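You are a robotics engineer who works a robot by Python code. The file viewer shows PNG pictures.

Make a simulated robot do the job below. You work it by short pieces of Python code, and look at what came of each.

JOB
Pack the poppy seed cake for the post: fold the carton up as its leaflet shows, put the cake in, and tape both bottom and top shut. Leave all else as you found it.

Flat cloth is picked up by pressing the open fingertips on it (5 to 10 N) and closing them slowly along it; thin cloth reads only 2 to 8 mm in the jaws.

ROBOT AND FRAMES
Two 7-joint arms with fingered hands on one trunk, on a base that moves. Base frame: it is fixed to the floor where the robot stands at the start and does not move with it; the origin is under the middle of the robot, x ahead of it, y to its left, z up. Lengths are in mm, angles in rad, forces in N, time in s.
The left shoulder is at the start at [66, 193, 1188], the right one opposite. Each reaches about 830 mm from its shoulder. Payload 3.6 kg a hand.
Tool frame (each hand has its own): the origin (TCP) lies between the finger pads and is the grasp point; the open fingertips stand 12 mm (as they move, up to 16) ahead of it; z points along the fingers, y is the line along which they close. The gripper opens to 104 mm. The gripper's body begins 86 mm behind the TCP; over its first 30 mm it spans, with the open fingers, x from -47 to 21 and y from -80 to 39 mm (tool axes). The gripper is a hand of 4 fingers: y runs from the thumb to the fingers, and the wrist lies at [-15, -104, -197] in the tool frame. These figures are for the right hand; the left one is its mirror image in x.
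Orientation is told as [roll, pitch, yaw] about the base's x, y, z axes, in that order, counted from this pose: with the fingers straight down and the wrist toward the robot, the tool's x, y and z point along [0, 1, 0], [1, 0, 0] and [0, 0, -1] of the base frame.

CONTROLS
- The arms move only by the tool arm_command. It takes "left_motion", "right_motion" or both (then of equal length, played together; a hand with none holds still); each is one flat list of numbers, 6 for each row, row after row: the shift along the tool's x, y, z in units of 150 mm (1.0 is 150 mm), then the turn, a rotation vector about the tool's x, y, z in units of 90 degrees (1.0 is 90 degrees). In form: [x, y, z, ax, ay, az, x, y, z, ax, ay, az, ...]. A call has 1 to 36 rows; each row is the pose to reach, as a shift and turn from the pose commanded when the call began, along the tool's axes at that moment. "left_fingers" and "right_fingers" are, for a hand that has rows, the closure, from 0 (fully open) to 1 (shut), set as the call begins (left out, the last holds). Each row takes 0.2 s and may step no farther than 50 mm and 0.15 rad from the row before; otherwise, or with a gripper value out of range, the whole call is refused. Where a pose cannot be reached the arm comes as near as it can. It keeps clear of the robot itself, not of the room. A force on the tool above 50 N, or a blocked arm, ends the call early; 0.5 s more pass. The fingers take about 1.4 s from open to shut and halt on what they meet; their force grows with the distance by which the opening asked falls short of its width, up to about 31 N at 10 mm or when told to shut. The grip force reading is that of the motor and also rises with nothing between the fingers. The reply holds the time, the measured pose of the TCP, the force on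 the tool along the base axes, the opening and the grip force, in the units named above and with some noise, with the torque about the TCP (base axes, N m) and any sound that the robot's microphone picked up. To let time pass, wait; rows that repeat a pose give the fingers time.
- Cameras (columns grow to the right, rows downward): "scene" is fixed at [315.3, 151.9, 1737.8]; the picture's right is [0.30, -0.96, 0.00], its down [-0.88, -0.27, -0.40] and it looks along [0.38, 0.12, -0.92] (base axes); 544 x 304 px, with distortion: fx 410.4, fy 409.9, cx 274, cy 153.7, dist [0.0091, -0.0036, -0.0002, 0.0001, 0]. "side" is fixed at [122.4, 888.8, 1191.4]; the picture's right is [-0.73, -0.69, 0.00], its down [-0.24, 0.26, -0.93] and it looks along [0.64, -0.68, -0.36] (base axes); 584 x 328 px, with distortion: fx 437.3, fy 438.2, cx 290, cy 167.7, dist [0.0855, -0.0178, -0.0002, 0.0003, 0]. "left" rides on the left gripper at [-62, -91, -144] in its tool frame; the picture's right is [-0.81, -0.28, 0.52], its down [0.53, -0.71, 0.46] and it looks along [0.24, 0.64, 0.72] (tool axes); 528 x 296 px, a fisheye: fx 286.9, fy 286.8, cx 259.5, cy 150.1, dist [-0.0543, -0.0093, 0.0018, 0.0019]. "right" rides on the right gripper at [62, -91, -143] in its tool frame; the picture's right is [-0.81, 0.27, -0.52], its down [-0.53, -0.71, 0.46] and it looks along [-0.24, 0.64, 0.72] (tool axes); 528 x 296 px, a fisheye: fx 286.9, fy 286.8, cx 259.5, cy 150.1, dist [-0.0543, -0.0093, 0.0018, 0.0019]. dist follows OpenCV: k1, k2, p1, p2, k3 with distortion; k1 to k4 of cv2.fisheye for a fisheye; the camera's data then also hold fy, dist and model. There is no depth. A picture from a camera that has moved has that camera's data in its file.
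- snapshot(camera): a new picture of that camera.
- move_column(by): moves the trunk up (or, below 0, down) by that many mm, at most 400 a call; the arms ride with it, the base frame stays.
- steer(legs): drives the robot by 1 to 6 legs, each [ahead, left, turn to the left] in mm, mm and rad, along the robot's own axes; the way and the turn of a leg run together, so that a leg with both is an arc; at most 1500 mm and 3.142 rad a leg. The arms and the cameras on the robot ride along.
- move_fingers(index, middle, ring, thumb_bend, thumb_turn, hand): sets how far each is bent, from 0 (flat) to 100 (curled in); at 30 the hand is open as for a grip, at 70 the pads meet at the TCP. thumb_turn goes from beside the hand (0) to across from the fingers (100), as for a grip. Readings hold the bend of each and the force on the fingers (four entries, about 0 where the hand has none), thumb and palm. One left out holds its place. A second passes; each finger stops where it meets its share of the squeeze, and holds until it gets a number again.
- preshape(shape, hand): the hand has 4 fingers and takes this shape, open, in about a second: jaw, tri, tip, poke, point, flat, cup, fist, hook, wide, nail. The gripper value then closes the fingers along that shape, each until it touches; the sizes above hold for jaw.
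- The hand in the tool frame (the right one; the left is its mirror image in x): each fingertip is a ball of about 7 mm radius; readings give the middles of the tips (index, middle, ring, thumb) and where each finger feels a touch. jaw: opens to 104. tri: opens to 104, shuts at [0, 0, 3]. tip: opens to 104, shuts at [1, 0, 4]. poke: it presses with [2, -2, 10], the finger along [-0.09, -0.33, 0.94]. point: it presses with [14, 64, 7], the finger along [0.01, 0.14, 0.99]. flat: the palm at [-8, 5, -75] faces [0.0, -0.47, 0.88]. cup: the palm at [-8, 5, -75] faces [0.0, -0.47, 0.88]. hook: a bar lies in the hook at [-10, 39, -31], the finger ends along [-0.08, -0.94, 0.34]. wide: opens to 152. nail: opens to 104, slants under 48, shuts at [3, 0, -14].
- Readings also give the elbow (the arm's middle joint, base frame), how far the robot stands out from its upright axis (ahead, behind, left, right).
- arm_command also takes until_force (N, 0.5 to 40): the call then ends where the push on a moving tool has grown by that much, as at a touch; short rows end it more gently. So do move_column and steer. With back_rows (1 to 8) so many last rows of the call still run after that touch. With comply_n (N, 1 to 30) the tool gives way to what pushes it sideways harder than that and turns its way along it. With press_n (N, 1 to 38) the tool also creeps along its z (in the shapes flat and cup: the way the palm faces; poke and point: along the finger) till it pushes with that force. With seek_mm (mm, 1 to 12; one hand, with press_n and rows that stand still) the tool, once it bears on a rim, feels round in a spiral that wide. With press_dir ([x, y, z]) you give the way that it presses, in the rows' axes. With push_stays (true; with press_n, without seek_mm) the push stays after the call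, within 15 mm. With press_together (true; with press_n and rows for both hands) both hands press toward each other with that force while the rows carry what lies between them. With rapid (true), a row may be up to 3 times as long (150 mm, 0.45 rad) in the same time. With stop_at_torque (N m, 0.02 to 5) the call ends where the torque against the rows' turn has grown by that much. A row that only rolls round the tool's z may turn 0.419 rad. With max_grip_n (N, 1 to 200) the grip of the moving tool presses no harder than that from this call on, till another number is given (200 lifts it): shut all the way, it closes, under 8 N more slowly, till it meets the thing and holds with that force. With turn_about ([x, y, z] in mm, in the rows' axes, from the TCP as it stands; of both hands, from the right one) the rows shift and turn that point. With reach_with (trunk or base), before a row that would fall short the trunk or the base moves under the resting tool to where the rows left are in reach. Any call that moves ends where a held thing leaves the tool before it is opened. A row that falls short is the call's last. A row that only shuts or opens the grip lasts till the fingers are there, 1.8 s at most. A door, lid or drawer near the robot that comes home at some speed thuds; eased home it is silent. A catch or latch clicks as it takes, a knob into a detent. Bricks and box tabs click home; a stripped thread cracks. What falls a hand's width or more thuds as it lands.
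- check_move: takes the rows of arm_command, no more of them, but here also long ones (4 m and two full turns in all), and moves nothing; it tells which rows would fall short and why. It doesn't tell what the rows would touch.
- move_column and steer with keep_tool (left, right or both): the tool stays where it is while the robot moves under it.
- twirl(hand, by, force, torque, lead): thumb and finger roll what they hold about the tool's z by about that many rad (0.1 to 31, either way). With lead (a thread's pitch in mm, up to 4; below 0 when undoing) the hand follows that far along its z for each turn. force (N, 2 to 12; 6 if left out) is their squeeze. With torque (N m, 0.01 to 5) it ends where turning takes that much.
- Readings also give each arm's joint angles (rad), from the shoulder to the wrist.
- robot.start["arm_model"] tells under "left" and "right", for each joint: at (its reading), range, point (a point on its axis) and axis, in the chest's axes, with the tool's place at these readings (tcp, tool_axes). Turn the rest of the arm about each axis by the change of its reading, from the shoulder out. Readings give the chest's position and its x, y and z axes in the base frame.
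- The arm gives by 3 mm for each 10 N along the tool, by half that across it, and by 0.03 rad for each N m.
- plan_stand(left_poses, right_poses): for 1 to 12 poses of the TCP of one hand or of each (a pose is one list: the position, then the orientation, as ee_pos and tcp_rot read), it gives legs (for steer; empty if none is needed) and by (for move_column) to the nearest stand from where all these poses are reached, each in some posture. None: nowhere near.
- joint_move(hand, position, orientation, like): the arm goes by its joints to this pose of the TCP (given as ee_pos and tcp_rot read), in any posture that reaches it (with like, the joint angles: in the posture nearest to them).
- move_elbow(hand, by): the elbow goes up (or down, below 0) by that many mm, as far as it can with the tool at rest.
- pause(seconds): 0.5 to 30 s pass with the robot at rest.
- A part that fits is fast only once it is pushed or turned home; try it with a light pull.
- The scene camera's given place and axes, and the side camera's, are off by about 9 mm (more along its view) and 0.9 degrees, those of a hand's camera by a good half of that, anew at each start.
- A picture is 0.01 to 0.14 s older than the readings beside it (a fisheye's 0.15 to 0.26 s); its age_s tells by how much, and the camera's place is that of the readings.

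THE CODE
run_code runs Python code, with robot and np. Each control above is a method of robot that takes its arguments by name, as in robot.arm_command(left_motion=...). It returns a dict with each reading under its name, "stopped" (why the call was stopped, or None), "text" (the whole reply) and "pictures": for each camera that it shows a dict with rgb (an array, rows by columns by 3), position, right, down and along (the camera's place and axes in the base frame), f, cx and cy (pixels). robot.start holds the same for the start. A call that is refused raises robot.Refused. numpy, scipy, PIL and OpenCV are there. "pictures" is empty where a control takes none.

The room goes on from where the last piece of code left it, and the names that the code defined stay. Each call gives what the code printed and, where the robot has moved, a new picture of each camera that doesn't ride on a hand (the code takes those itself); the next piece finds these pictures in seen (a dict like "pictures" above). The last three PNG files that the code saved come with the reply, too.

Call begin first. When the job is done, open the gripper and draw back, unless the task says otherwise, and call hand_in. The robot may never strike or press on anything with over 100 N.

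Request:
begin()

```text
The code runs in /workdir/runs/start0.
time: 0.0
left_ee_pos: [340.4, 402.4, 966.5]
left_tcp_rot: [0.002, -0.001, 0.001]
left_force: [0.8, -0.2, 0.1]
left_moment: [0.0, 0.01, -0.02]
left_finger_gap: 103.9
left_gripper_force: 0.0
left_shape: jaw
left_bend: [30.0, 30.0, 30.0, 30.0, 97.0]
left_finger forces: [0.0, 0.1, 0.0, 0.0, 0.0, 0.0]
left_fingertips: [[-5.7, 58.1, 3.0], [10.9, 58.8, 4.3], [27.9, 60.1, -0.3], [-0.3, -59.1, 2.7]]
left_joint angles: [-0.054, 0.846, 0.89, 2.365, 1.124, -1.515, 0.176]
left_elbow: [-14.6, 441.5, 1014.1]
right_ee_pos: [485.0, 11.9, 945.9]
right_tcp_rot: [0.0, -0.001, -0.001]
right_force: [-0.5, 0.2, -0.2]
right_moment: [0.0, -0.03, -0.03]
right_finger_gap: 103.8
right_gripper_force: 0.1
right_shape: jaw
right_bend: [30.0, 30.0, 30.0, 30.0, 97.0]
right_finger forces: [0.0, 0.1, 0.0, 0.0, 0.1, 0.0]
right_fingertips: [[6.0, 57.7, 3.0], [-11.1, 59.1, 4.2], [-28.2, 59.4, -0.1], [-0.1, -59.2, 1.9]]
right_joint angles: [1.077, 0.019, -0.696, 2.019, -0.005, -1.983, 0.695]
right_elbow: [265.0, -179.9, 945.9]
trunk travel left (down, up): [-420.0, 116.0]
robot x, y, heading: [0.7, -0.6, 0.006]
stands out: [561.0, 260.0, 513.0, 260.0]
chest position: [47.4, -0.0, 1196.6]
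chest axes: [[0.895, 0.0, -0.4461], [0.0, 1.0, 0.0], [0.4461, 0.0, 0.895]]
at 0 s; pictures: scene, side
```

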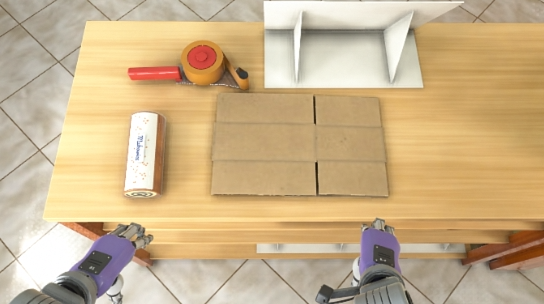

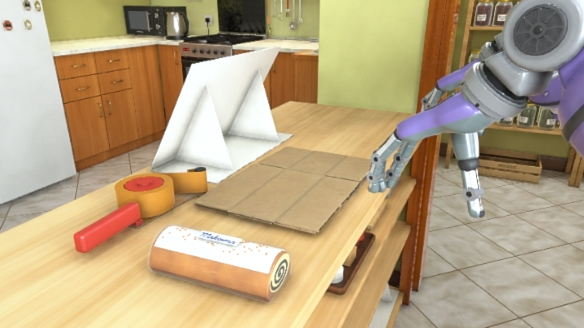

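```python
from PIL import Image
import cv2, json
print(robot.start.keys())
print(robot.start['text'][:200])
print(robot.start['arm_model'])
for k,p in robot.start['pictures'].items():
    print(k,{a:b for a,b in p.items() if a!='rgb'})
    im=Image.fromarray(p['rgb']); im.resize((im.width*3,im.height*3),Image.LANCZOS).save(f'{k}_big.png')
```

```text
dict_keys(['stopped', 'text', 'time', 'left_ee_pos', 'left_tcp_rot', 'left_force', 'left_moment', 'left_finger_gap', 'left_gripper_force', 'left_shape', 'left_bend', 'left_finger forces', 'left_fingertips', 'left_joint angles', 'left_elbow', 'right_ee_pos', 'right_tcp_rot', 'right_force', 'right_moment', 'right_finger_gap', 'right_gripper_force', 'right_shape', 'right_bend', 'right_finger forces', 'right_fingertips', 'right_joint angles', 'right_elbow', 'trunk travel left (down, up)', 'robot x, y, heading', 'stands out', 'chest position', 'chest axes', 'pictures', 'arm_model'])
time: 0.0
left_ee_pos: [340.4, 402.4, 966.5]
left_tcp_rot: [0.002, -0.001, 0.001]
left_force: [0.8, -0.2, 0.1]
left_moment: [0.0, 0.01, -0.02]
left_finger_gap: 103.9
left_gripper_force: 0.0
left_shape
{'left': {'at': [-0.05428, 0.84683, 0.88925, 2.36562, 1.12347, -1.51547, 0.17558], 'range': [[-1.15192, 2.96706], [-0.40143, 2.56563], [-2.56563, 2.56563], [0.03491, 2.51327], [-2.86234, 2.86234], [-2.00713, 2.00713], [-3.00197, 3.00197]], 'point': [[20.0, 124.6, 0.0], [20.0, 192.6, 0.0], [16.6, 262.7, -61.9], [28.1, 441.4, -190.4], [86.1, 451.3, -113.7], [181.7, 417.1, 53.7], [230.9, 417.1, 29.2]], 'axis': [[0.0, -1.0, 0.0], [0.9985, 0.0, -0.0542], [0.0359, -0.7492, 0.6614], [0.7499, -0.4173, -0.5134], [-0.4883, 0.1745, -0.855], [-0.0781, -0.9846, -0.1563], [-0.8948, 0.0001, 0.4464]], 'slides': [False, False, False, False, False, False, False], 'tcp':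 [363.2, 402.1, -76.2], 'tool_axes': [[0.0001, 1.0, -0.0001], [0.895, -0.0001, 0.446], [0.446, -0.0001, -0.895]]}, 'right': {'at': [1.07757, 0.01955, -0.69674, 2.01917, -0.00559, -1.98304, 0.69516], 'range': [[-1.15192, 2.96706], [-0.40143, 2.56563], [-2.56563, 2.56563], [0.03491, 2.51327], [-2.86234, 2.86234], [-2.00713, 2.00713], [-3.00197, 3.00197]], 'point': [[20.0, -124.6, 0.0], [20.0, -192.6, 0.0], [102.4, -194.4, -44.3], [305.7, -180.0, -128.2], [329.4, -118.3, -57.6], [320.7, -3.4, 100.8], [369.9, -3.5, 76.2]], 'axis': [[0.0, -1.0, 0.0], [-0.4734, 0.0, -0.8808], [0.8807, -0.0195, -0.4733], [0.2906, -0.7668, 0.5723], [-0.0447, 0.5866, 0.8087], [0.2853, -0.7683, 0.573], [0.8951, -0.0002, -0.4459]], 'slides': [False, False, False, False, False, False, False], 'tcp': [502.2, 11.5, -29.1], 'tool_axes': [[0.0004, 1.0, 0.0004], [0.8948, -0.0006, 0.4465], [0.4465, 0.0002, -0.8948]]}}
scene {'position': array([ 315.3,  151.9, 1737.8]), 'right': array([ 0.2952, -0.9555,  0.    ]), 'down': array([-0.8769, -0.2709, -0.397 ]), 'along': array([ 0.3793,  0.1172, -0.9178]), 'f': 410.4, 'cx': 274.0, 'cy': 153.7, 'fy': 409.9, 'dist': array([ 0.0091, -0.0036, -0.0002,  0.0001,  0.    ]), 'model': 'radial', 'age_s': 0.016}
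right {'position': array([ 392.5,   72.9, 1091.1]), 'right': array([ 0.2744, -0.8098,  0.5186]), 'down': array([-0.7135, -0.533 , -0.4548]), 'along': array([ 0.6448, -0.2452, -0.724 ]), 'f': 286.9, 'cx': 259.5, 'cy': 150.1, 'fy': 286.8, 'dist': array([-0.0543, -0.0093,  0.0018,  0.0019]), 'model': 'fisheye', 'age_s': 0.174}
left {'position': array([ 247.4,  338.7, 1110.8]), 'right': array([-0.275 , -0.8111, -0.5163]), 'down': array([-0.7138,  0.532 , -0.4556]), 'along': array([ 0.6442,  0.2432, -0.7252]), 'f': 286.9, 'cx': 259.5, 'cy': 150.1, 'fy': 286.8, 'dist': array([-0.0543, -0.0093,  0.0018,  0.0019]), 'model': 'fisheye', 'age_s': 0.188}
side {'position': array([ 122.4,  888.8, 1191.4]), 'right': array([-0.7273, -0.6863,  0.    ]), 'down': array([-0.2446,  0.2592, -0.9343]), 'along': array([ 0.6412, -0.6796, -0.3564]), 'f': 437.3, 'cx': 290.0, 'cy': 167.7, 'fy': 438.2, 'dist': array([ 0.0855, -0.0178, -0.0002,  0.0003,  0.    ]), 'model': 'radial', 'age_s': 0.026}
at 0 s; pictures: right_big.png, left_big.png, side_big.png
```

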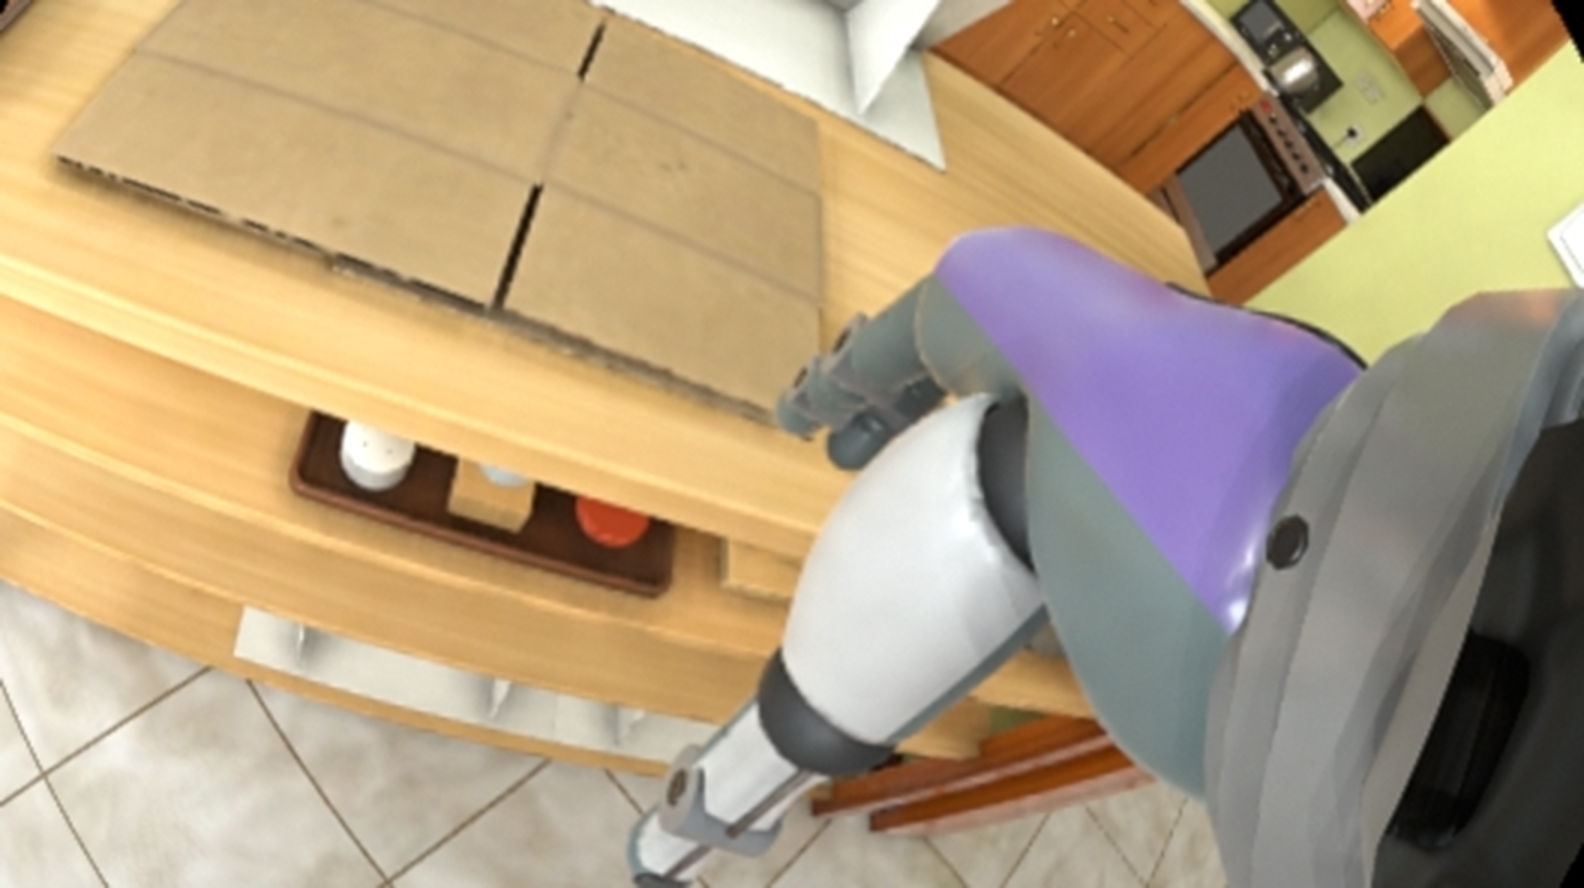

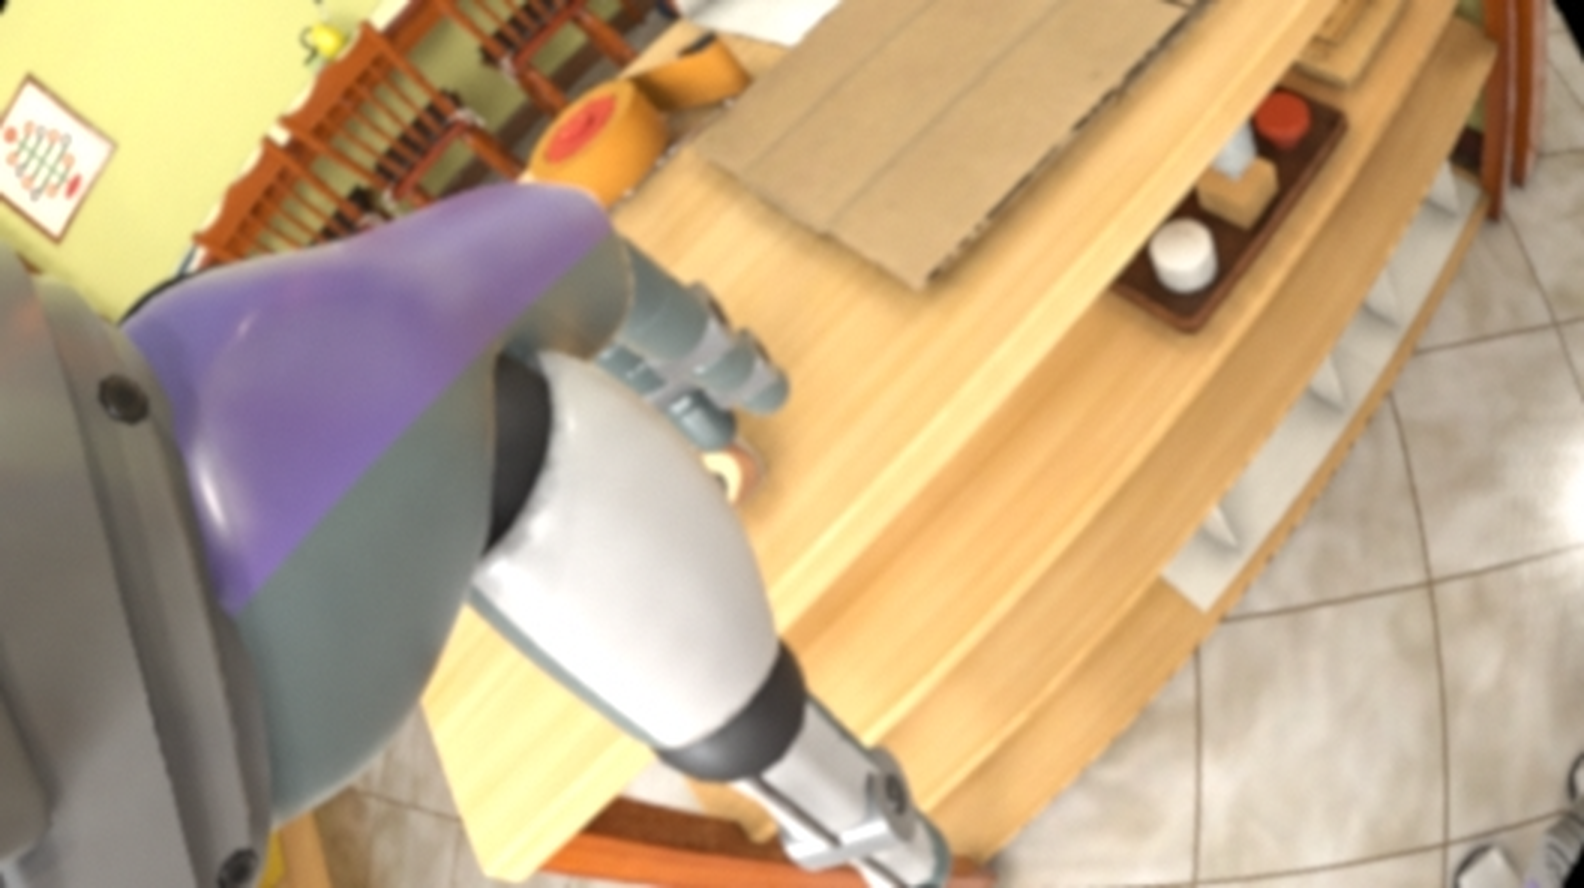

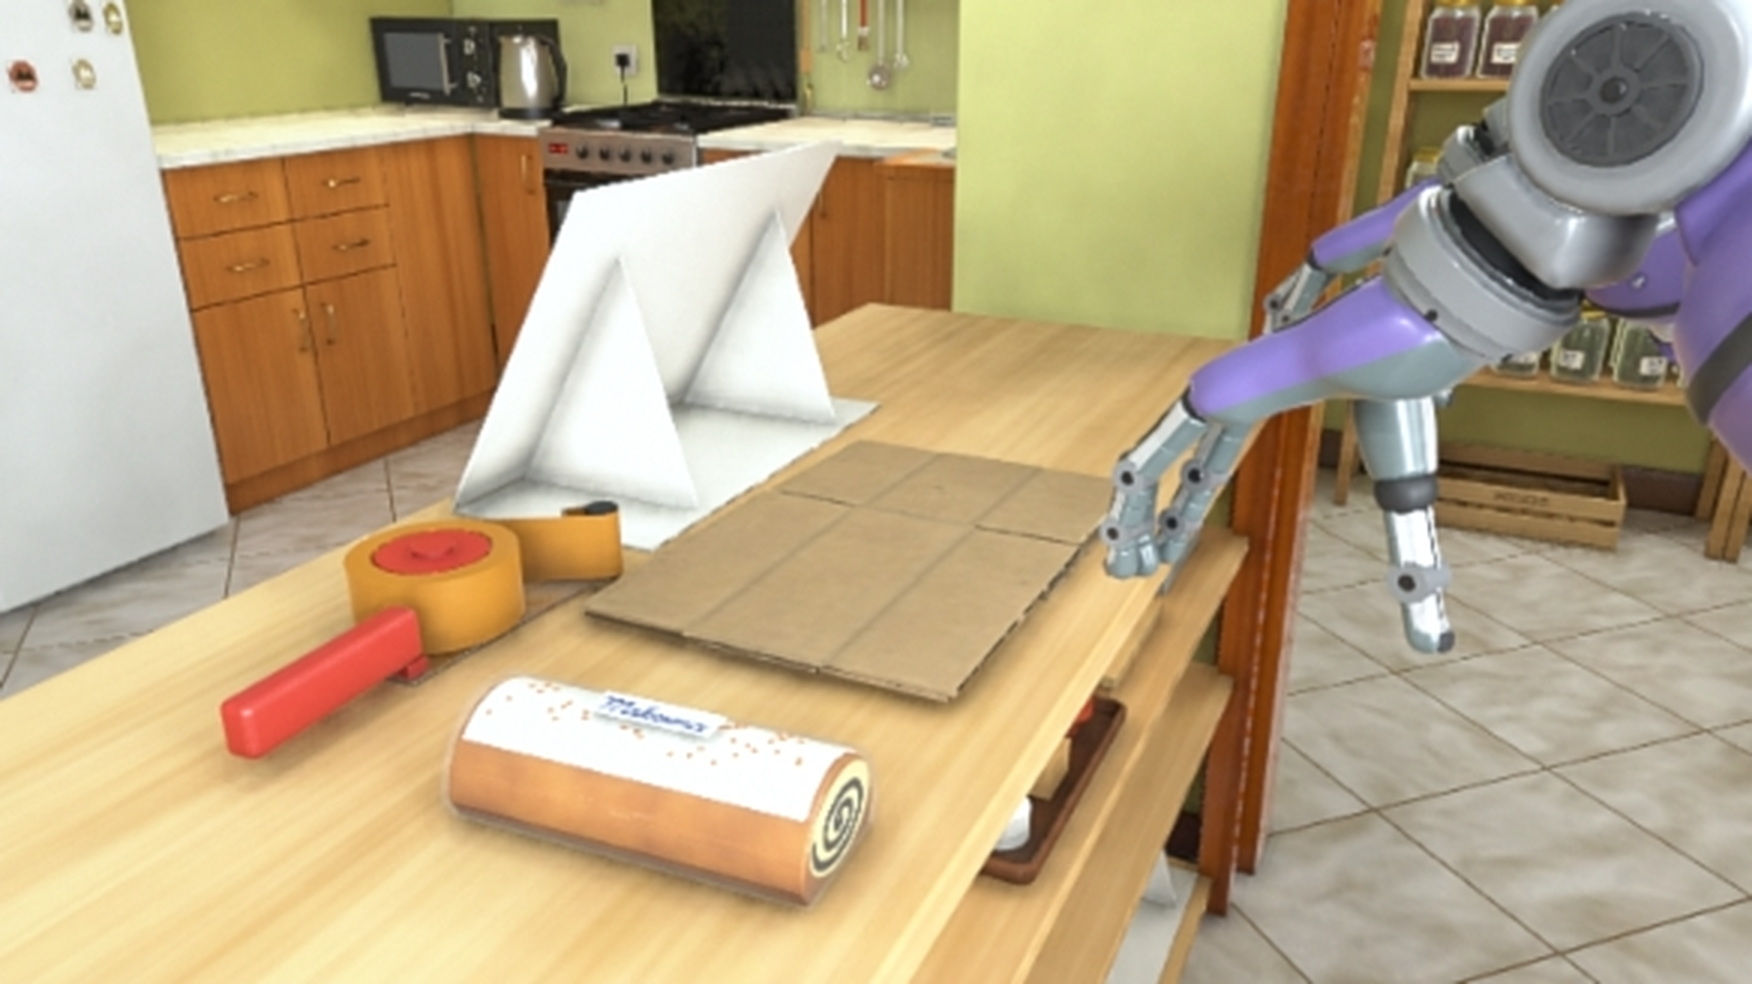

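View /workdir/runs/start0/scene_big.png

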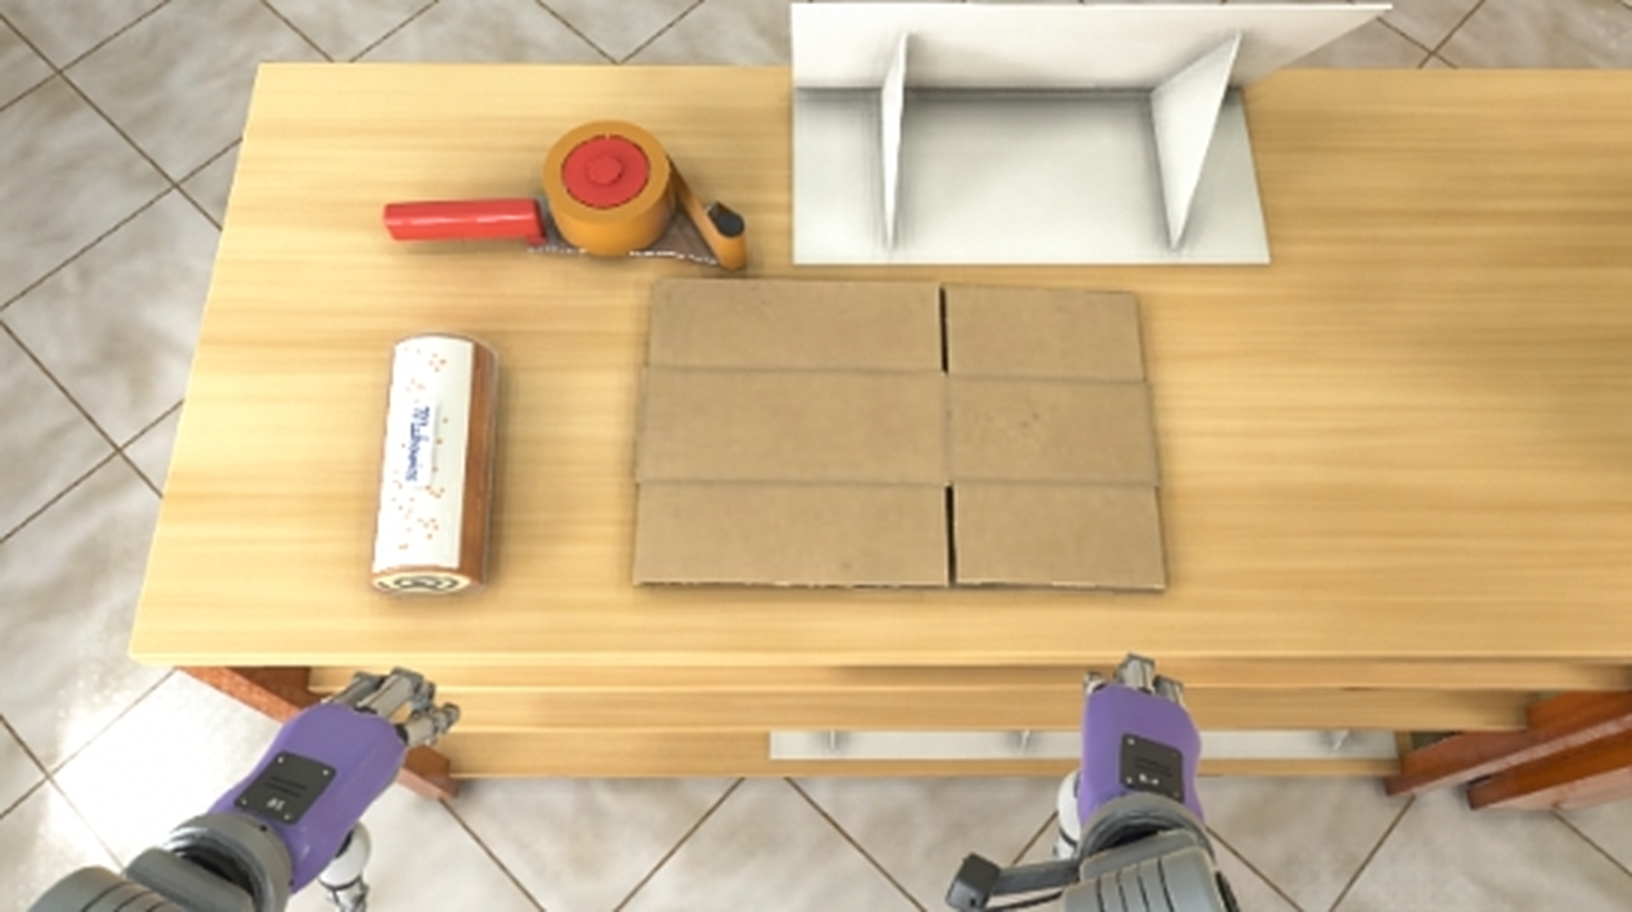

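```python
helpers = r'''
import numpy as np, cv2, time
from PIL import Image, ImageDraw
from scipy.spatial.transform import Rotation as Rot
np.set_printoptions(precision=3, suppress=True, linewidth=160)
def Kmat(p): return np.array([[p['f'],0,p['cx']],[0,p.get('fy',p['f']),p['cy']],[0,0,1.]])
def Rcam(p): return np.array([p['right'],p['down'],p['along']]).T
def ray(p,u,v):
    pt=np.array([[[u,v]]],float)
    if p['model']=='fisheye': q=cv2.fisheye.undistortPoints(pt,Kmat(p),np.array(p['dist'],float))
    else: q=cv2.undistortPoints(pt,Kmat(p),np.array(p['dist'],float))
    d=Rcam(p)@np.array([q[0,0,0],q[0,0,1],1.]); return np.array(p['position'],float), d/np.linalg.norm(d)
def onz(p,u,v,z):
    o,d=ray(p,u,v); return o+d*(z-o[2])/d[2]
def onplane(p,u,v,pt,n):
    o,d=ray(p,u,v); n=np.array(n,float); return o+d*((np.array(pt)-o)@n)/(d@n)
def proj(p,X):
    X=np.atleast_2d(np.array(X,float)); c=(X-p['position'])@Rcam(p)
    if p['model']=='fisheye':
        r=np.hypot(c[:,0],c[:,1])+1e-9; th=np.arctan2(r,c[:,2]); k=p['dist']
        td=th*(1+k[0]*th**2+k[1]*th**4+k[2]*th**6+k[3]*th**8)
        return np.c_[p['f']*td*c[:,0]/r+p['cx'],p['fy']*td*c[:,1]/r+p['cy']]
    q,_=cv2.projectPoints(c.reshape(-1,1,3),np.zeros(3),np.zeros(3),Kmat(p),np.array(p['dist'],float))
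    return q.reshape(-1,2)
def tri(*obs):
    A=np.zeros((3,3));b=np.zeros(3);rs=[]
    for p,u,v in obs:
        o,d=ray(p,u,v);M=np.eye(3)-np.outer(d,d);A+=M;b+=M@o;rs.append((o,M))
    X=np.linalg.solve(A,b); return X,[round(float(np.linalg.norm(M@(X-o))),1) for o,M in rs]
def big(p,name,s=3,crop=None):
    im=Image.fromarray(p['rgb'])
    if crop: im=im.crop(crop)
    im=im.resize((int(im.width*s),int(im.height*s)),Image.BICUBIC); im.save(name); return im
R0=np.array([[0,1,0],[1,0,0],[0,0,-1.]]).T
def rpy2R(r): return Rot.from_euler('xyz',r).as_matrix()@R0
def R2rpy(R): return Rot.from_matrix(R@R0.T).as_euler('xyz')
'''
open('helpers.py','w').write(helpers); exec(helpers)
S=robot.start['pictures']['scene']; D=robot.start['pictures']['side']
def b3(x): return (x+0.5)/3-0.5
pairs={'carton NL':((634,583),(955,699)),'carton FL':((655,279),(586,612)),'carton FR':((1137,292),(862,440)),
'slot far in':((944,372),(852,507)),'slot far out':((942,285),(780,491)),'slot near in':((950,486),(975,524)),'slot near out':((952,583),(1080,544)),
'stand NL':((794,264),(650,550)),'stand NR':((1270,263),(880,403)),'stand TL':((791,4),(575,195)),'stand TR':((1391,7),(840,143)),'hub':((603,168),(433,547)),'handle end':((387,215),(235,712))}
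for k,(a,b) in pairs.items():
    print(k,tri((S,b3(a[0]),b3(a[1])),(D,b3(b[0]),b3(b[1]))))
```

```text
carton NL (array([547.34 , 376.086, 821.266]), [5.8, 5.8])
carton FL (array([806.278, 451.369, 821.052]), [10.9, 10.9])
carton FR (array([926.13 ,  54.864, 815.292]), [4.5, 4.5])
slot far in (array([800.716, 195.117, 820.158]), [2.6, 2.6])
slot far out (array([872.342, 214.375, 824.428]), [9.7, 9.7])
slot near in (array([700.865, 164.015, 823.804]), [2.3, 2.3])
slot near out (array([621.949, 141.465, 823.44 ]), [3.1, 3.1])
stand NL (array([866.53 , 347.037, 812.614]), [5.4, 5.4])
stand NR (array([995.58 , -49.291, 812.424]), [0.5, 0.5])
stand TL (array([ 913.144,  356.898, 1069.328]), [7.3, 7.3])
stand TR (array([1045.506,  -43.304, 1063.668]), [2.2, 2.2])
hub (array([872.375, 516.192, 868.121]), [10.0, 10.0])
handle end (array([781.894, 679.337, 852.898]), [10.9, 10.9])
at 0 s; pictures: none, as the robot has not moved
```

```python
h2 = r'''
TH=0.2997
U=np.array([np.cos(TH),np.sin(TH),0]);V=np.array([-np.sin(TH),np.cos(TH),0]);Z=np.array([0,0,1.])
RT=np.array([U,V,Z]).T
def T(X): return np.array(X,float)@RT
def W(x): return np.array(x,float)@RT.T
'''
open('helpers.py','a').write(h2); exec(h2)
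for k,(a,z) in {'tab FL':((260,63),812),'tab NL':((130,652),812),'tab FR':((1630,70),812),'tab NR':((1630,654),812),'stand FL':((794,90),812),'stand FR':((1243,92),812),'stand NL':((794,264),812),'stand NR':((1270,263),812),
 'c NL':((634,583),820),'c FL':((655,279),820),'c FR':((1137,292),820),'c NR':((1166,587),820),'c L1':((637,482),820),'c L2':((645,366),820),'c R1':((1160,487),820),'c R2':((1146,381),820),'slot fi':((944,372),820),'slot ni':((950,486),820),'slot fo':((942,285),820),'slot no':((952,583),820),
 'cake n':((423,570),870),'cake f':((440,336),870),'hub':((603,168),868),'handle e':((387,215),850),'handle s':((538,213),850),'roller':((727,217),865)}.items():
    print(k,T(onz(S,b3(a[0]),b3(a[1]),z)))
print(T(onz(D,b3(868),b3(304),812)),T(onz(D,b3(1240),b3(342),812)))
import inspect
print([m for m in dir(robot) if not m.startswith('_')])
```

```text
tab FL [1160.199  587.08   812.   ]
tab NL [587.79  583.073 812.   ]
tab FR [1150.941 -711.299  812.   ]
tab NR [ 586.282 -565.301  812.   ]
stand FL [1128.752   79.332  812.   ]
stand FR [1125.904 -342.72   812.   ]
stand NL [936.787  77.559 812.   ]
stand NR [ 937.521 -341.157  812.   ]
c NL [640.362 199.268 820.   ]
c FL [916.404 197.821 820.   ]
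c FR [ 903.206 -219.003  820.   ]
c NR [ 637.129 -214.628  820.   ]
c L1 [725.583 202.044 820.   ]
c L2 [831.189 201.636 820.   ]
c R1 [ 721.2  -219.12  820.  ]
c R2 [ 816.964 -217.825  820.   ]
slot fi [825.502 -49.45  820.   ]
slot ni [722.081 -50.248 820.   ]
slot fo [910.345 -51.014 820.   ]
slot no [640.345 -48.448 820.   ]
cake n [634.441 347.77  870.   ]
cake f [831.886 359.546 870.   ]
hub [997.492 240.744 868.   ]
handle e [961.663 426.635 850.   ]
handle s [963.869 297.232 850.   ]
roller [949.492 133.135 865.   ]
[1153.98  -754.572  812.   ] [ 662.636 -755.124  812.   ]
['Refused', 'start']
at 0 s; pictures: none, as the robot has not moved
```

```python
h3 = r'''
AM=robot.start['arm_model']
class St: pass
if 'st' not in globals():
    st=St(); st.r=robot.start; st.cmd={}
def upd(r):
    if 'left_ee_pos' in r: st.r=r
    return r
def pose(h,r=None):
    r=r or st.r
    return np.array(r[h+'_ee_pos'],float), rpy2R(r[h+'_tcp_rot'])
def tp(h,r=None):
    p,R=pose(h,r); return T(p), RT.T@R
def show(r=None,hs=('left','right')):
    r=r or st.r
    for h in hs:
        p,R=tp(h,r)
        print(h,'T',p.round(1),'x',R[:,0].round(2),'y',R[:,1].round(2),'z',R[:,2].round(2),'F',T(r[h+'_force']).round(1),'M',T(r[h+'_moment']).round(2),'gap',r[h+'_finger_gap'],'gf',r[h+'_gripper_force'],'ff',r[h+'_finger forces'],'q',np.round(r[h+'_joint angles'],2))
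    if r.get('stopped'): print('STOPPED:',r['stopped'])
    for l in r['text'].split('\n'):
        if ':' not in l or any(w in l.lower() for w in ('sound','heard','click','thud','short','touch','microphone')): print('  >',l)
def FK(h,q,r=None,allpts=False):
    m=AM[h]; R=np.eye(3); t=np.zeros(3); pts=[]
    for i in range(7):
        a=np.array(m['axis'][i]);a=a/np.linalg.norm(a);p=np.array(m['point'][i])
        pts.append(R@p+t)
        Ri=Rot.from_rotvec(a*(q[i]-m['at'][i])).as_matrix()
        t=t+R@(p-Ri@p); R=R@Ri
    P=R@np.array(m['tcp'])+t; Rt=R@np.array(m['tool_axes']).T
    r=r or st.r
    C=np.array(r['chest axes']).T; c=np.array(r['chest position'])
    if allpts: return C@P+c, C@Rt, np.array([C@x+c for x in pts])
    return C@P+c, C@Rt
def ortho(R):
    u,s,vt=np.linalg.svd(R); return u@vt
def axes(z=None,y=None,x=None):
    # tool axes (columns) from z (exact) and y or x (approx)
    if z is not None:
        z=np.array(z,float);z/=np.linalg.norm(z)
        if y is not None:
            y=np.array(y,float);y=y-z*(y@z);y/=np.linalg.norm(y);x=np.cross(y,z)
        else:
            x=np.array(x,float);x=x-z*(x@z);x/=np.linalg.norm(x);y=np.cross(z,x)
    else:
        y=np.array(y,float);y/=np.linalg.norm(y);x=np.array(x,float);x=x-y*(x@y);x/=np.linalg.norm(x);z=np.cross(x,y)
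    return np.array([x,y,z]).T
def rot(ax,deg):
    ax=np.array(ax,float); return Rot.from_rotvec(ax/np.linalg.norm(ax)*np.radians(deg)).as_matrix()
def rows_of(p0,R0_,poses):
    out=[]
    for p,R in poses:
        out+=list(R0_.T@(p-p0)/150)+list(Rot.from_matrix(R0_.T@R).as_rotvec()/(np.pi/2))
    return [float(x) for x in out]
def interp(p0,R0_,p1,R1,n):
    rv=Rot.from_matrix(R0_.T@R1).as_rotvec()
    return [(p0+(p1-p0)*(i/n),R0_@Rot.from_rotvec(rv*i/n).as_matrix()) for i in range(1,n+1)]
def nsteps(p0,R0_,p1,R1,step,astep):
    return max(1,int(np.ceil(np.linalg.norm(p1-p0)/step-1e-6)),int(np.ceil(Rot.from_matrix(R0_.T@R1).magnitude()/astep-1e-6)))
def snap(c):
    r=robot.snapshot(camera=c); return r['pictures'][c]
def camR(h):
    if h=='left': return np.array([-62,-91,-144.]),ortho(np.array([[-0.81,-0.28,0.52],[0.53,-0.71,0.46],[0.24,0.64,0.72]]).T)
    return np.array([62,-91,-143.]),ortho(np.array([[-0.81,0.27,-0.52],[-0.53,-0.71,0.46],[-0.24,0.64,0.72]]).T)
'''
open('helpers.py','a').write(h3); exec(h3)
for h in ('left','right'):
    P,R,pts=FK(h,st.r[h+'_joint angles'],allpts=True); print(P,pose(h)[0]); print(R); print(pts); print(np.linalg.norm(pts[3]-pts[1]),np.linalg.norm(pts[5]-pts[3]),np.linalg.norm(pts[6]-pts[5]), (pts[5]-P)@R,(pts[6]-P)@R)
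show()
r=robot.check_move(left_motion=[0,0,-1,0.5,0,0]); print(r['text'])
```

```text
[338.561 402.236 966.478] [340.4 402.4 966.5]
[[-0.001  1.     0.001]
 [ 1.     0.001 -0.002]
 [-0.002  0.001 -1.   ]]
[[  65.3    124.6   1187.678]
 [  65.3    192.6   1187.678]
 [  34.63   262.649 1133.735]
 [ -12.451  441.252 1013.473]
 [  73.637  451.299 1056.288]
 [ 233.859  417.393 1163.583]
 [ 267.005  417.371 1119.739]]
313.4011971825893 289.4318107748384 54.96345386775143 [  14.969 -104.512 -197.217] [  14.976  -71.404 -153.345]
[483.754  11.66  946.394] [485.   11.9 945.9]
[[ 0.     1.    -0.001]
 [ 1.    -0.     0.001]
 [ 0.001 -0.001 -1.   ]]
[[  65.3   -124.6   1187.678]
 [  65.3   -192.6   1187.678]
 [ 119.243 -194.349 1111.239]
 [ 263.68  -179.845  945.389]
 [ 316.444 -118.205  998.016]
 [ 379.461   -3.442 1143.712]
 [ 412.476   -3.494 1099.714]]
313.4030169525617 289.5775433689967 55.00819402267393 [ -14.921 -104.4   -197.283] [ -15.011  -71.359 -153.302]
left T [444.  284.  966.5] x [0.29 0.96 0.  ] y [ 0.96 -0.29  0.  ] z [ 0.  0. -1.] F [ 0.7 -0.4  0.1] M [ 0.    0.01 -0.02] gap 103.9 gf 0.0 ff [0.0, 0.1, 0.0, 0.0, 0.0, 0.0] q [-0.05  0.85  0.89  2.37  1.12 -1.52  0.18]
right T [ 466.9 -131.8  945.9] x [ 0.3   0.96 -0.  ] y [ 0.96 -0.3   0.  ] z [ 0. -0. -1.] F [-0.4  0.3 -0.2] M [-0.01 -0.03 -0.03] gap 103.8 gf 0.1 ff [0.0, 0.1, 0.0, 0.0, 0.1, 0.0] q [ 1.08  0.02 -0.7   2.02 -0.   -1.98  0.7 ]
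every row is in reach
left fingertips at the last pose, as now bent (base frame): [[378.0, 396.0, 1073.0], [378.0, 413.0, 1072.0], [382.0, 430.0, 1074.0], [296.0, 402.0, 1157.0]]
at 0 s; pictures: scene, side
```

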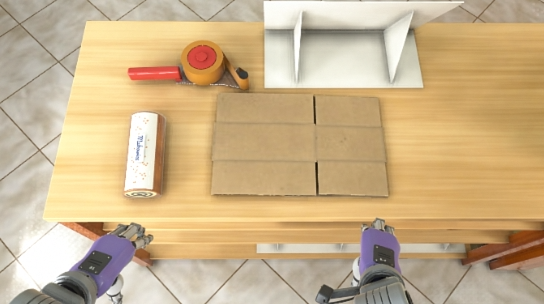

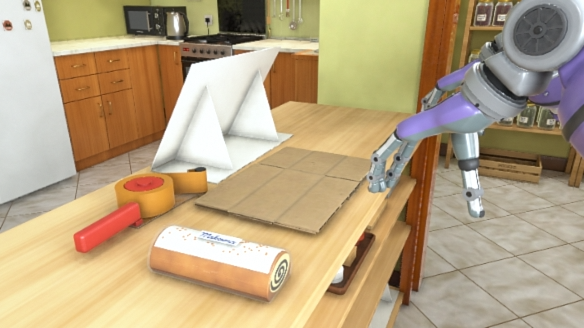

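```python
h4 = r'''
from scipy.optimize import least_squares
def IK(h,pT,RT_,q0=None,r=None,tries=1,seed=0):
    rg=np.array(AM[h]['range']); P=W(pT); R=RT@RT_
    q0=np.array(q0 if q0 is not None else st.r[h+'_joint angles']); rng=np.random.default_rng(seed); best=[]
    for k in range(tries):
        qs=q0 if k==0 else rng.uniform(rg[:,0],rg[:,1])*0.8+0.1*rg.sum(1)
        qs=np.clip(qs,rg[:,0]+0.021,rg[:,1]-0.021)
        def f(q):
            p,Rq=FK(h,q,r); return np.r_[(p-P),200*Rot.from_matrix(ortho(Rq)@R.T).as_rotvec(),0.3*(q-qs)]
        s=least_squares(f,qs,bounds=(rg[:,0]+0.02,rg[:,1]-0.02),max_nfev=60)
        best.append((round(float(np.linalg.norm(s.fun[:6])),1),s.x))
    return best
def path(h,wps,step=40,astep=0.13):
    p,R=tp(h); out=[]
    for w in wps:
        p1=np.array(w[0],float) if w[0] is not None else p; R1=w[1] if len(w)>1 and w[1] is not None else R
        n=w[2] if len(w)>2 else nsteps(p,R,p1,R1,step,astep)
        out+=interp(p,R,p1,R1,n); p,R=p1,R1
    return out
def chk(h,wps):
    p,R=tp(h); ps=[];pp,RR=p,R
    for w in wps:
        pp=np.array(w[0],float) if w[0] is not None else pp; RR=w[1] if len(w)>1 and w[1] is not None else RR
        ps.append((pp,RR))
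    r=robot.check_move(**{h+'_motion':rows_of(p,R,ps)}); return r['text'].split('\n')[0:-1]
def run(h,ps,f=None,quiet=False,**kw):
    while ps:
        p,R=tp(h); c=ps[:36]; ps=ps[36:]
        a={h+'_motion':rows_of(p,R,c)}
        if f is not None: a[h+'_fingers']=f
        r=upd(robot.arm_command(**a,**kw))
        if r['stopped']: break
    if not quiet: show(r,(h,))
    return r
def go(h,p=None,R=None,step=40,astep=0.13,f=None,hold=0,**kw):
    ps=path(h,[(p,R)],step,astep); ps+=[ps[-1]]*hold
    return run(h,ps,f,**kw)
def gos(h,wps,step=40,astep=0.13,f=None,hold=0,**kw):
    ps=path(h,wps,step,astep); ps+=[ps[-1]]*hold
    return run(h,ps,f,**kw)
def rel(h,d,R=None,**kw):
    p,R_=tp(h); return go(h,p+np.array(d,float),R,**kw)
def run2(L,Rr,fl=None,fr=None,quiet=False,**kw):
    n=max(len(L),len(Rr)); L=L+[L[-1]]*(n-len(L)); Rr=Rr+[Rr[-1]]*(n-len(Rr))
    while L:
        a={'left_motion':rows_of(*tp('left'),L[:36]),'right_motion':rows_of(*tp('right'),Rr[:36])}; L=L[36:];Rr=Rr[36:]
        if fl is not None: a['left_fingers']=fl
        if fr is not None: a['right_fingers']=fr
        r=upd(robot.arm_command(**a,**kw))
        if r['stopped']: break
    if not quiet: show(r)
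    return r
def grip(h,f,n=1,quiet=False,**kw):
    r=upd(robot.arm_command(**{h+'_motion':[0.]*(6*n),h+'_fingers':f},**kw))
    if not quiet: show(r,(h,))
    return r
def campose(h,eye,target,up=(0,0,1),roll=0):
    # tool pose (table frame) that puts the hand camera at eye looking at target
    eye=np.array(eye,float);a=np.array(target,float)-eye;a/=np.linalg.norm(a)
    rgt=np.cross(a,up);rgt/=np.linalg.norm(rgt);dn=np.cross(a,rgt)
    C=np.array([rgt,dn,a]).T@rot([0,0,1],roll); o,Rc=camR(h); R=C@Rc.T
    return eye-R@o,R
def base(r=None):
    r=r or st.r; x,y,hd=r['robot x, y, heading']; return T([x,y,0])[:2],hd-TH
def rect(p,name=None,fov=90,size=(1200,800),look=None,up=(0,0,1)):
    # upright pinhole view from a picture; look: table-frame point
    a=np.array(p['along']) if look is None else W(look)-p['position']; a=a/np.linalg.norm(a)
    rgt=np.cross(a,W(up));rgt/=np.linalg.norm(rgt);dn=np.cross(a,rgt); f=size[0]/2/np.tan(np.radians(fov/2))
    uu,vv=np.meshgrid(np.arange(size[0])-size[0]/2,np.arange(size[1])-size[1]/2)
    X=p['position']+(uu[...,None]*rgt+vv[...,None]*dn+f*a)
    q=proj(p,X.reshape(-1,3)).reshape(size[1],size[0],2).astype(np.float32)
    im=cv2.remap(p['rgb'],q[...,0],q[...,1],cv2.INTER_CUBIC)
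    if name: Image.fromarray(im).save(name)
    return dict(rgb=im,position=p['position'],right=rgt,down=dn,along=a,f=f,fy=f,cx=size[0]/2,cy=size[1]/2,dist=np.zeros(5),model='radial')
'''
open('helpers.py','a').write(h4); exec(h4)
p,R=tp('left')
R1=rot([0,0,1],35)@rot([0,1,0],-25)@axes(z=[0,0,-1],y=[1,0,0])
p1=np.array([470,430,1150.])
print(chk('left',[(p1,R1)]), IK('left',p1,R1))
go('left',p1,R1)
pl=snap('left'); big(pl,'a.png',2.5)
```

```text
['every row is in reach'] [(0.0, array([ 0.135,  1.039,  1.172,  2.371,  0.627, -1.847,  0.693]))]
left T [ 469.6  431.2 1150.6] x [-0.57  0.82 -0.01] y [0.74 0.52 0.42] z [ 0.34  0.23 -0.91] F [0.6 0.  0. ] M [-0.01  0.03  0.  ] gap 103.9 gf 0.0 ff [0.0, 0.0, 0.0, 0.1, 0.0, 0.0] q [ 0.07  1.05  1.22  2.37  0.66 -1.83  0.72]
at 2 s; pictures: scene, side, a.png
```

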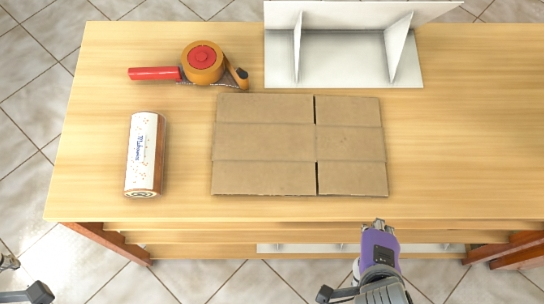

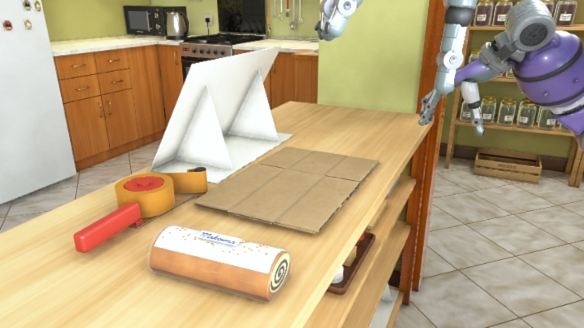

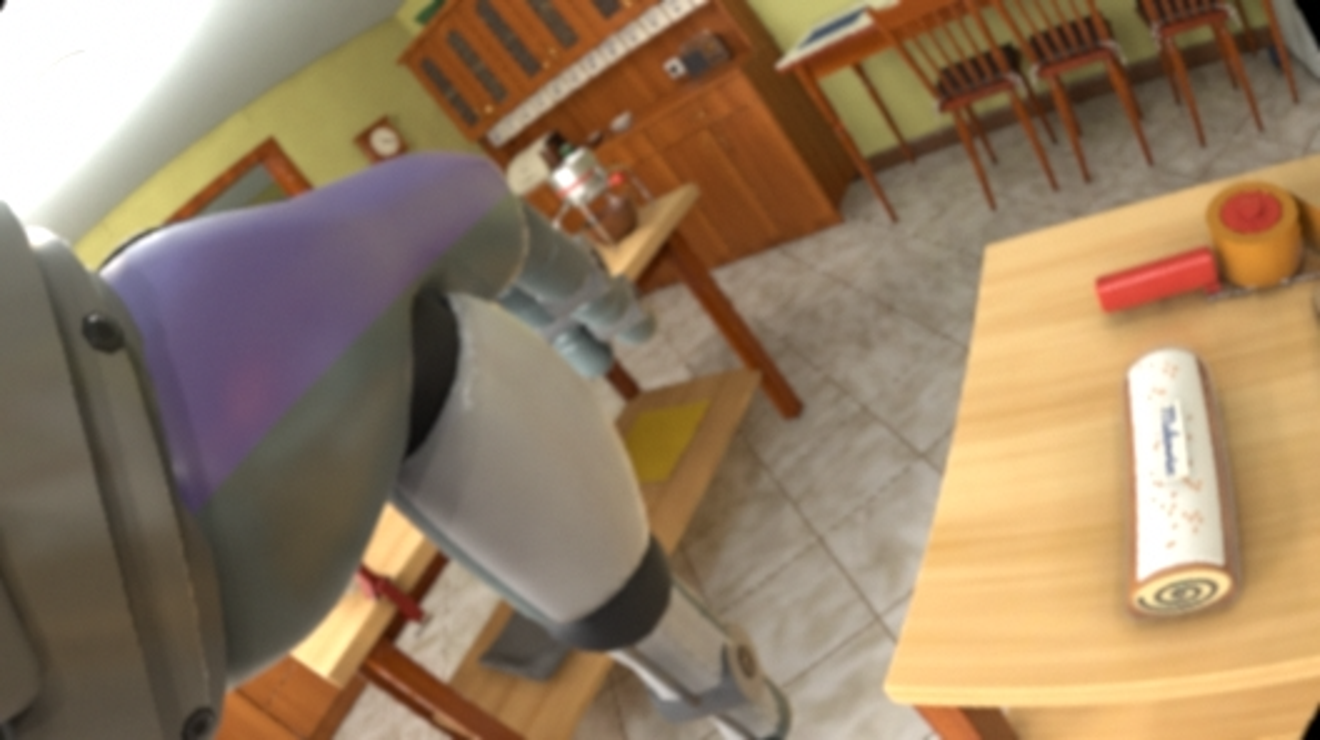

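```python
def b(x,s): return (x+0.5)/s-0.5
for k,(a,z) in {'leg2':((792,412),0),'t2 corner':((695,187),812),'t2 near corner':((335,682),790),'dresser':((840,220),0),'dleg':((892,220),0),'chair':((992,208),0),'chair2':((1087,181),0),'chair3':((1203,146),0),'t1 FL':((987,246),812),'t1 NL':((887,688),812),'shelf2':((758,372),200)}.items():
    print(k,T(onz(pl,b(a[0],2.5),b(a[1],2.5),z)))
R1=rot([0,0,1],75)@rot([0,1,0],-15)@axes(z=[0,0,-1],y=[1,0,0])
p1=np.array([370,560,1150.])
print(chk('left',[(p1,R1)]))
go('left',p1,R1)
pl2=snap('left'); big(pl2,'a.png',2.5)
```

```text
leg2 [1868.194 1620.815    0.   ]
t2 corner [1879.987 1438.595  812.   ]
t2 near corner [ 411.929 1457.273  790.   ]
dresser [3178.233 1828.368    0.   ]
dleg [3000.022 1503.225    0.   ]
chair [2831.495 1004.167    0.   ]
chair2 [2824.357  585.925    0.   ]
chair3 [2844.673   63.767    0.   ]
t1 FL [1139.61   542.372  812.   ]
t1 NL [577.015 536.314 812.   ]
shelf2 [1848.589 1623.211  200.   ]
['every row is in reach']
left T [ 369.7  558.5 1149.6] x [-0.97  0.25  0.  ] y [0.24 0.93 0.27] z [ 0.07  0.26 -0.96] F [ 0.7 -0.5  0.1] M [-0.02 -0.   -0.01] gap 103.9 gf 0.1 ff [0.1, 0.0, 0.0, 0.1, 0.0, 0.0] q [-0.67  1.06  1.78  2.14  0.66 -2.02  1.1 ]
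at 4 s; pictures: scene, side, a.png
```

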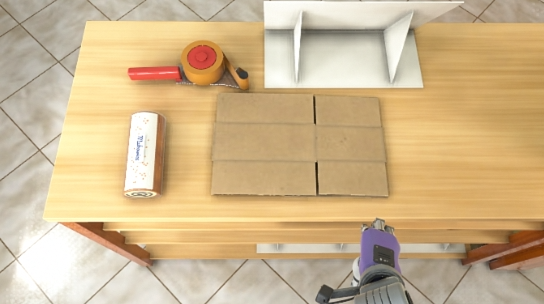

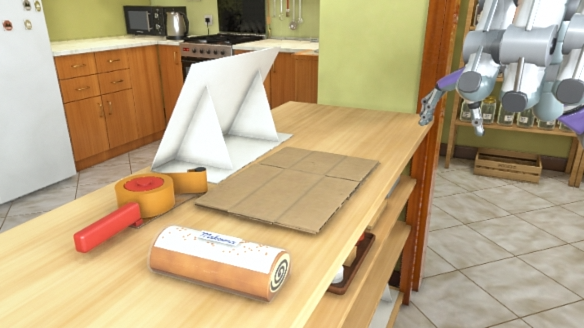

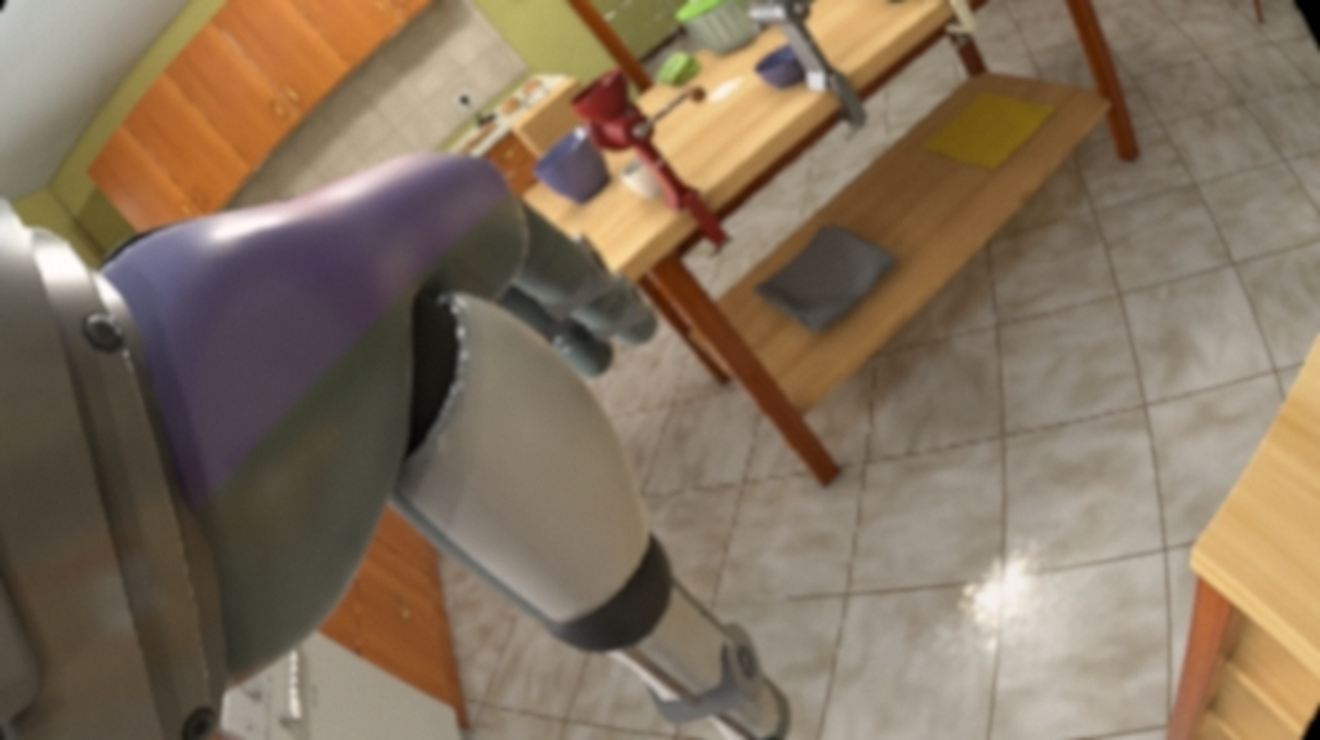

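```python
for k,(a,z) in {'leg2':((1129,157),0),'leg near':((829,482),0),'t1 NL':((1193,555),812),'t2 nc':((632,275),812),'cab':((467,725),0)}.items():
    print(k,T(onz(pl2,b(a[0],2.5),b(a[1],2.5),z)))
print(T(pl['position']),T(pl2['position']),pl['age_s'])
X,e=tri((pl,b(887,2.5),b(688,2.5)),(pl2,b(1193,2.5),b(555,2.5)),(S,b3(130),b3(652)));print(T(X),e)
X,e=tri((pl,b(887,2.5),b(688,2.5)),(S,b3(130),b3(652)));print(T(X),e)
X,e=tri((pl,b(987,2.5),b(246,2.5)),(S,b3(260),b3(63)));print(T(X),e)
X,e=tri((pl,b(1247,2.5),b(208,2.5)),(S,b3(603),b3(168)));print(T(X),e)
pl3=snap('left'); print(np.abs(pl3['rgb'].astype(int)-pl2['rgb']).mean()); big(pl3,'a.png',2.5)
print(st.r['text'])
```

```text
leg2 [1837.69  1606.845    0.   ]
leg near [ 502.83 1570.46    0.  ]
t1 NL [575.216 543.23  812.   ]
t2 nc [ 447.053 1399.741  812.   ]
cab [-696.109 1699.528    0.   ]
[ 388.632  297.42  1241.4  ] [ 397.344  420.117 1264.8  ] 0.188
[567.486 536.909 848.28 ] [18.3, 6.7, 23.3]
[583.452 559.797 811.656] [20.4, 20.4]
[1145.976  561.114  818.226] [19.4, 19.4]
[971.442 223.446 887.409] [14.9, 14.9]
16.181924822549824
time: 3.8
left_ee_pos: [188.3, 642.7, 1149.6]
left_tcp_rot: [0.002, -0.269, 1.614]
left_force: [0.8, -0.3, 0.1]
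left_moment: [-0.02, -0.01, -0.01]
left_finger_gap: 103.9
left_gripper_force: 0.1
left_shape: jaw
left_bend: [30.0, 30.0, 30.0, 30.0, 97.0]
left_finger forces: [0.1, 0.0, 0.0, 0.1, 0.0, 0.0]
left_fingertips: [[-5.7, 58.1, 3.0], [10.9, 58.8, 4.3], [27.9, 60.1, -0.3], [-0.3, -59.1, 2.7]]
left_joint angles: [-0.667, 1.056, 1.785, 2.136, 0.658, -2.019, 1.101]
left_elbow: [-51.8, 477.2, 1140.1]
right_ee_pos: [485.0, 11.9, 945.4]
right_tcp_rot: [0.0, -0.001, -0.001]
right_force: [0.1, -0.2, 0.6]
right_moment: [0.0, 0.01, 0.01]
right_finger_gap: 103.8
right_gripper_force: 0.1
right_shape: jaw
right_bend: [30.0, 30.0, 30.0, 30.0, 97.0]
right_finger forces: [0.0, 0.0, 0.1, 0.1, 0.0, 0.0]
right_fingertips: [[6.0, 57.7, 3.0], [-11.1, 59.1, 4.2], [-28.2, 59.4, -0.1], [-0.1, -59.2, 1.9]]
right_joint angles: [1.068, 0.023, -0.698, 2.016, -0.005, -1.974, 0.696]
right_elbow: [262.6, -181.9, 949.8]
left joints allow a turn about the tool's z of: [2.443, -0.175]
trunk travel left (down, up): [-420.0, 116.0]
robot x, y, heading: [0.7, -0.6, 0.006]
stands out: [561.0, 260.0, 713.0, 260.0]
chest position: [47.2, 0.3, 1198.6]
chest axes: [[0.8968, -0.0001, -0.4424], [0.0001, 1.0, 0.0], [0.4424, 0.0, 0.8968]]
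at 4 s; pictures: a.png
```

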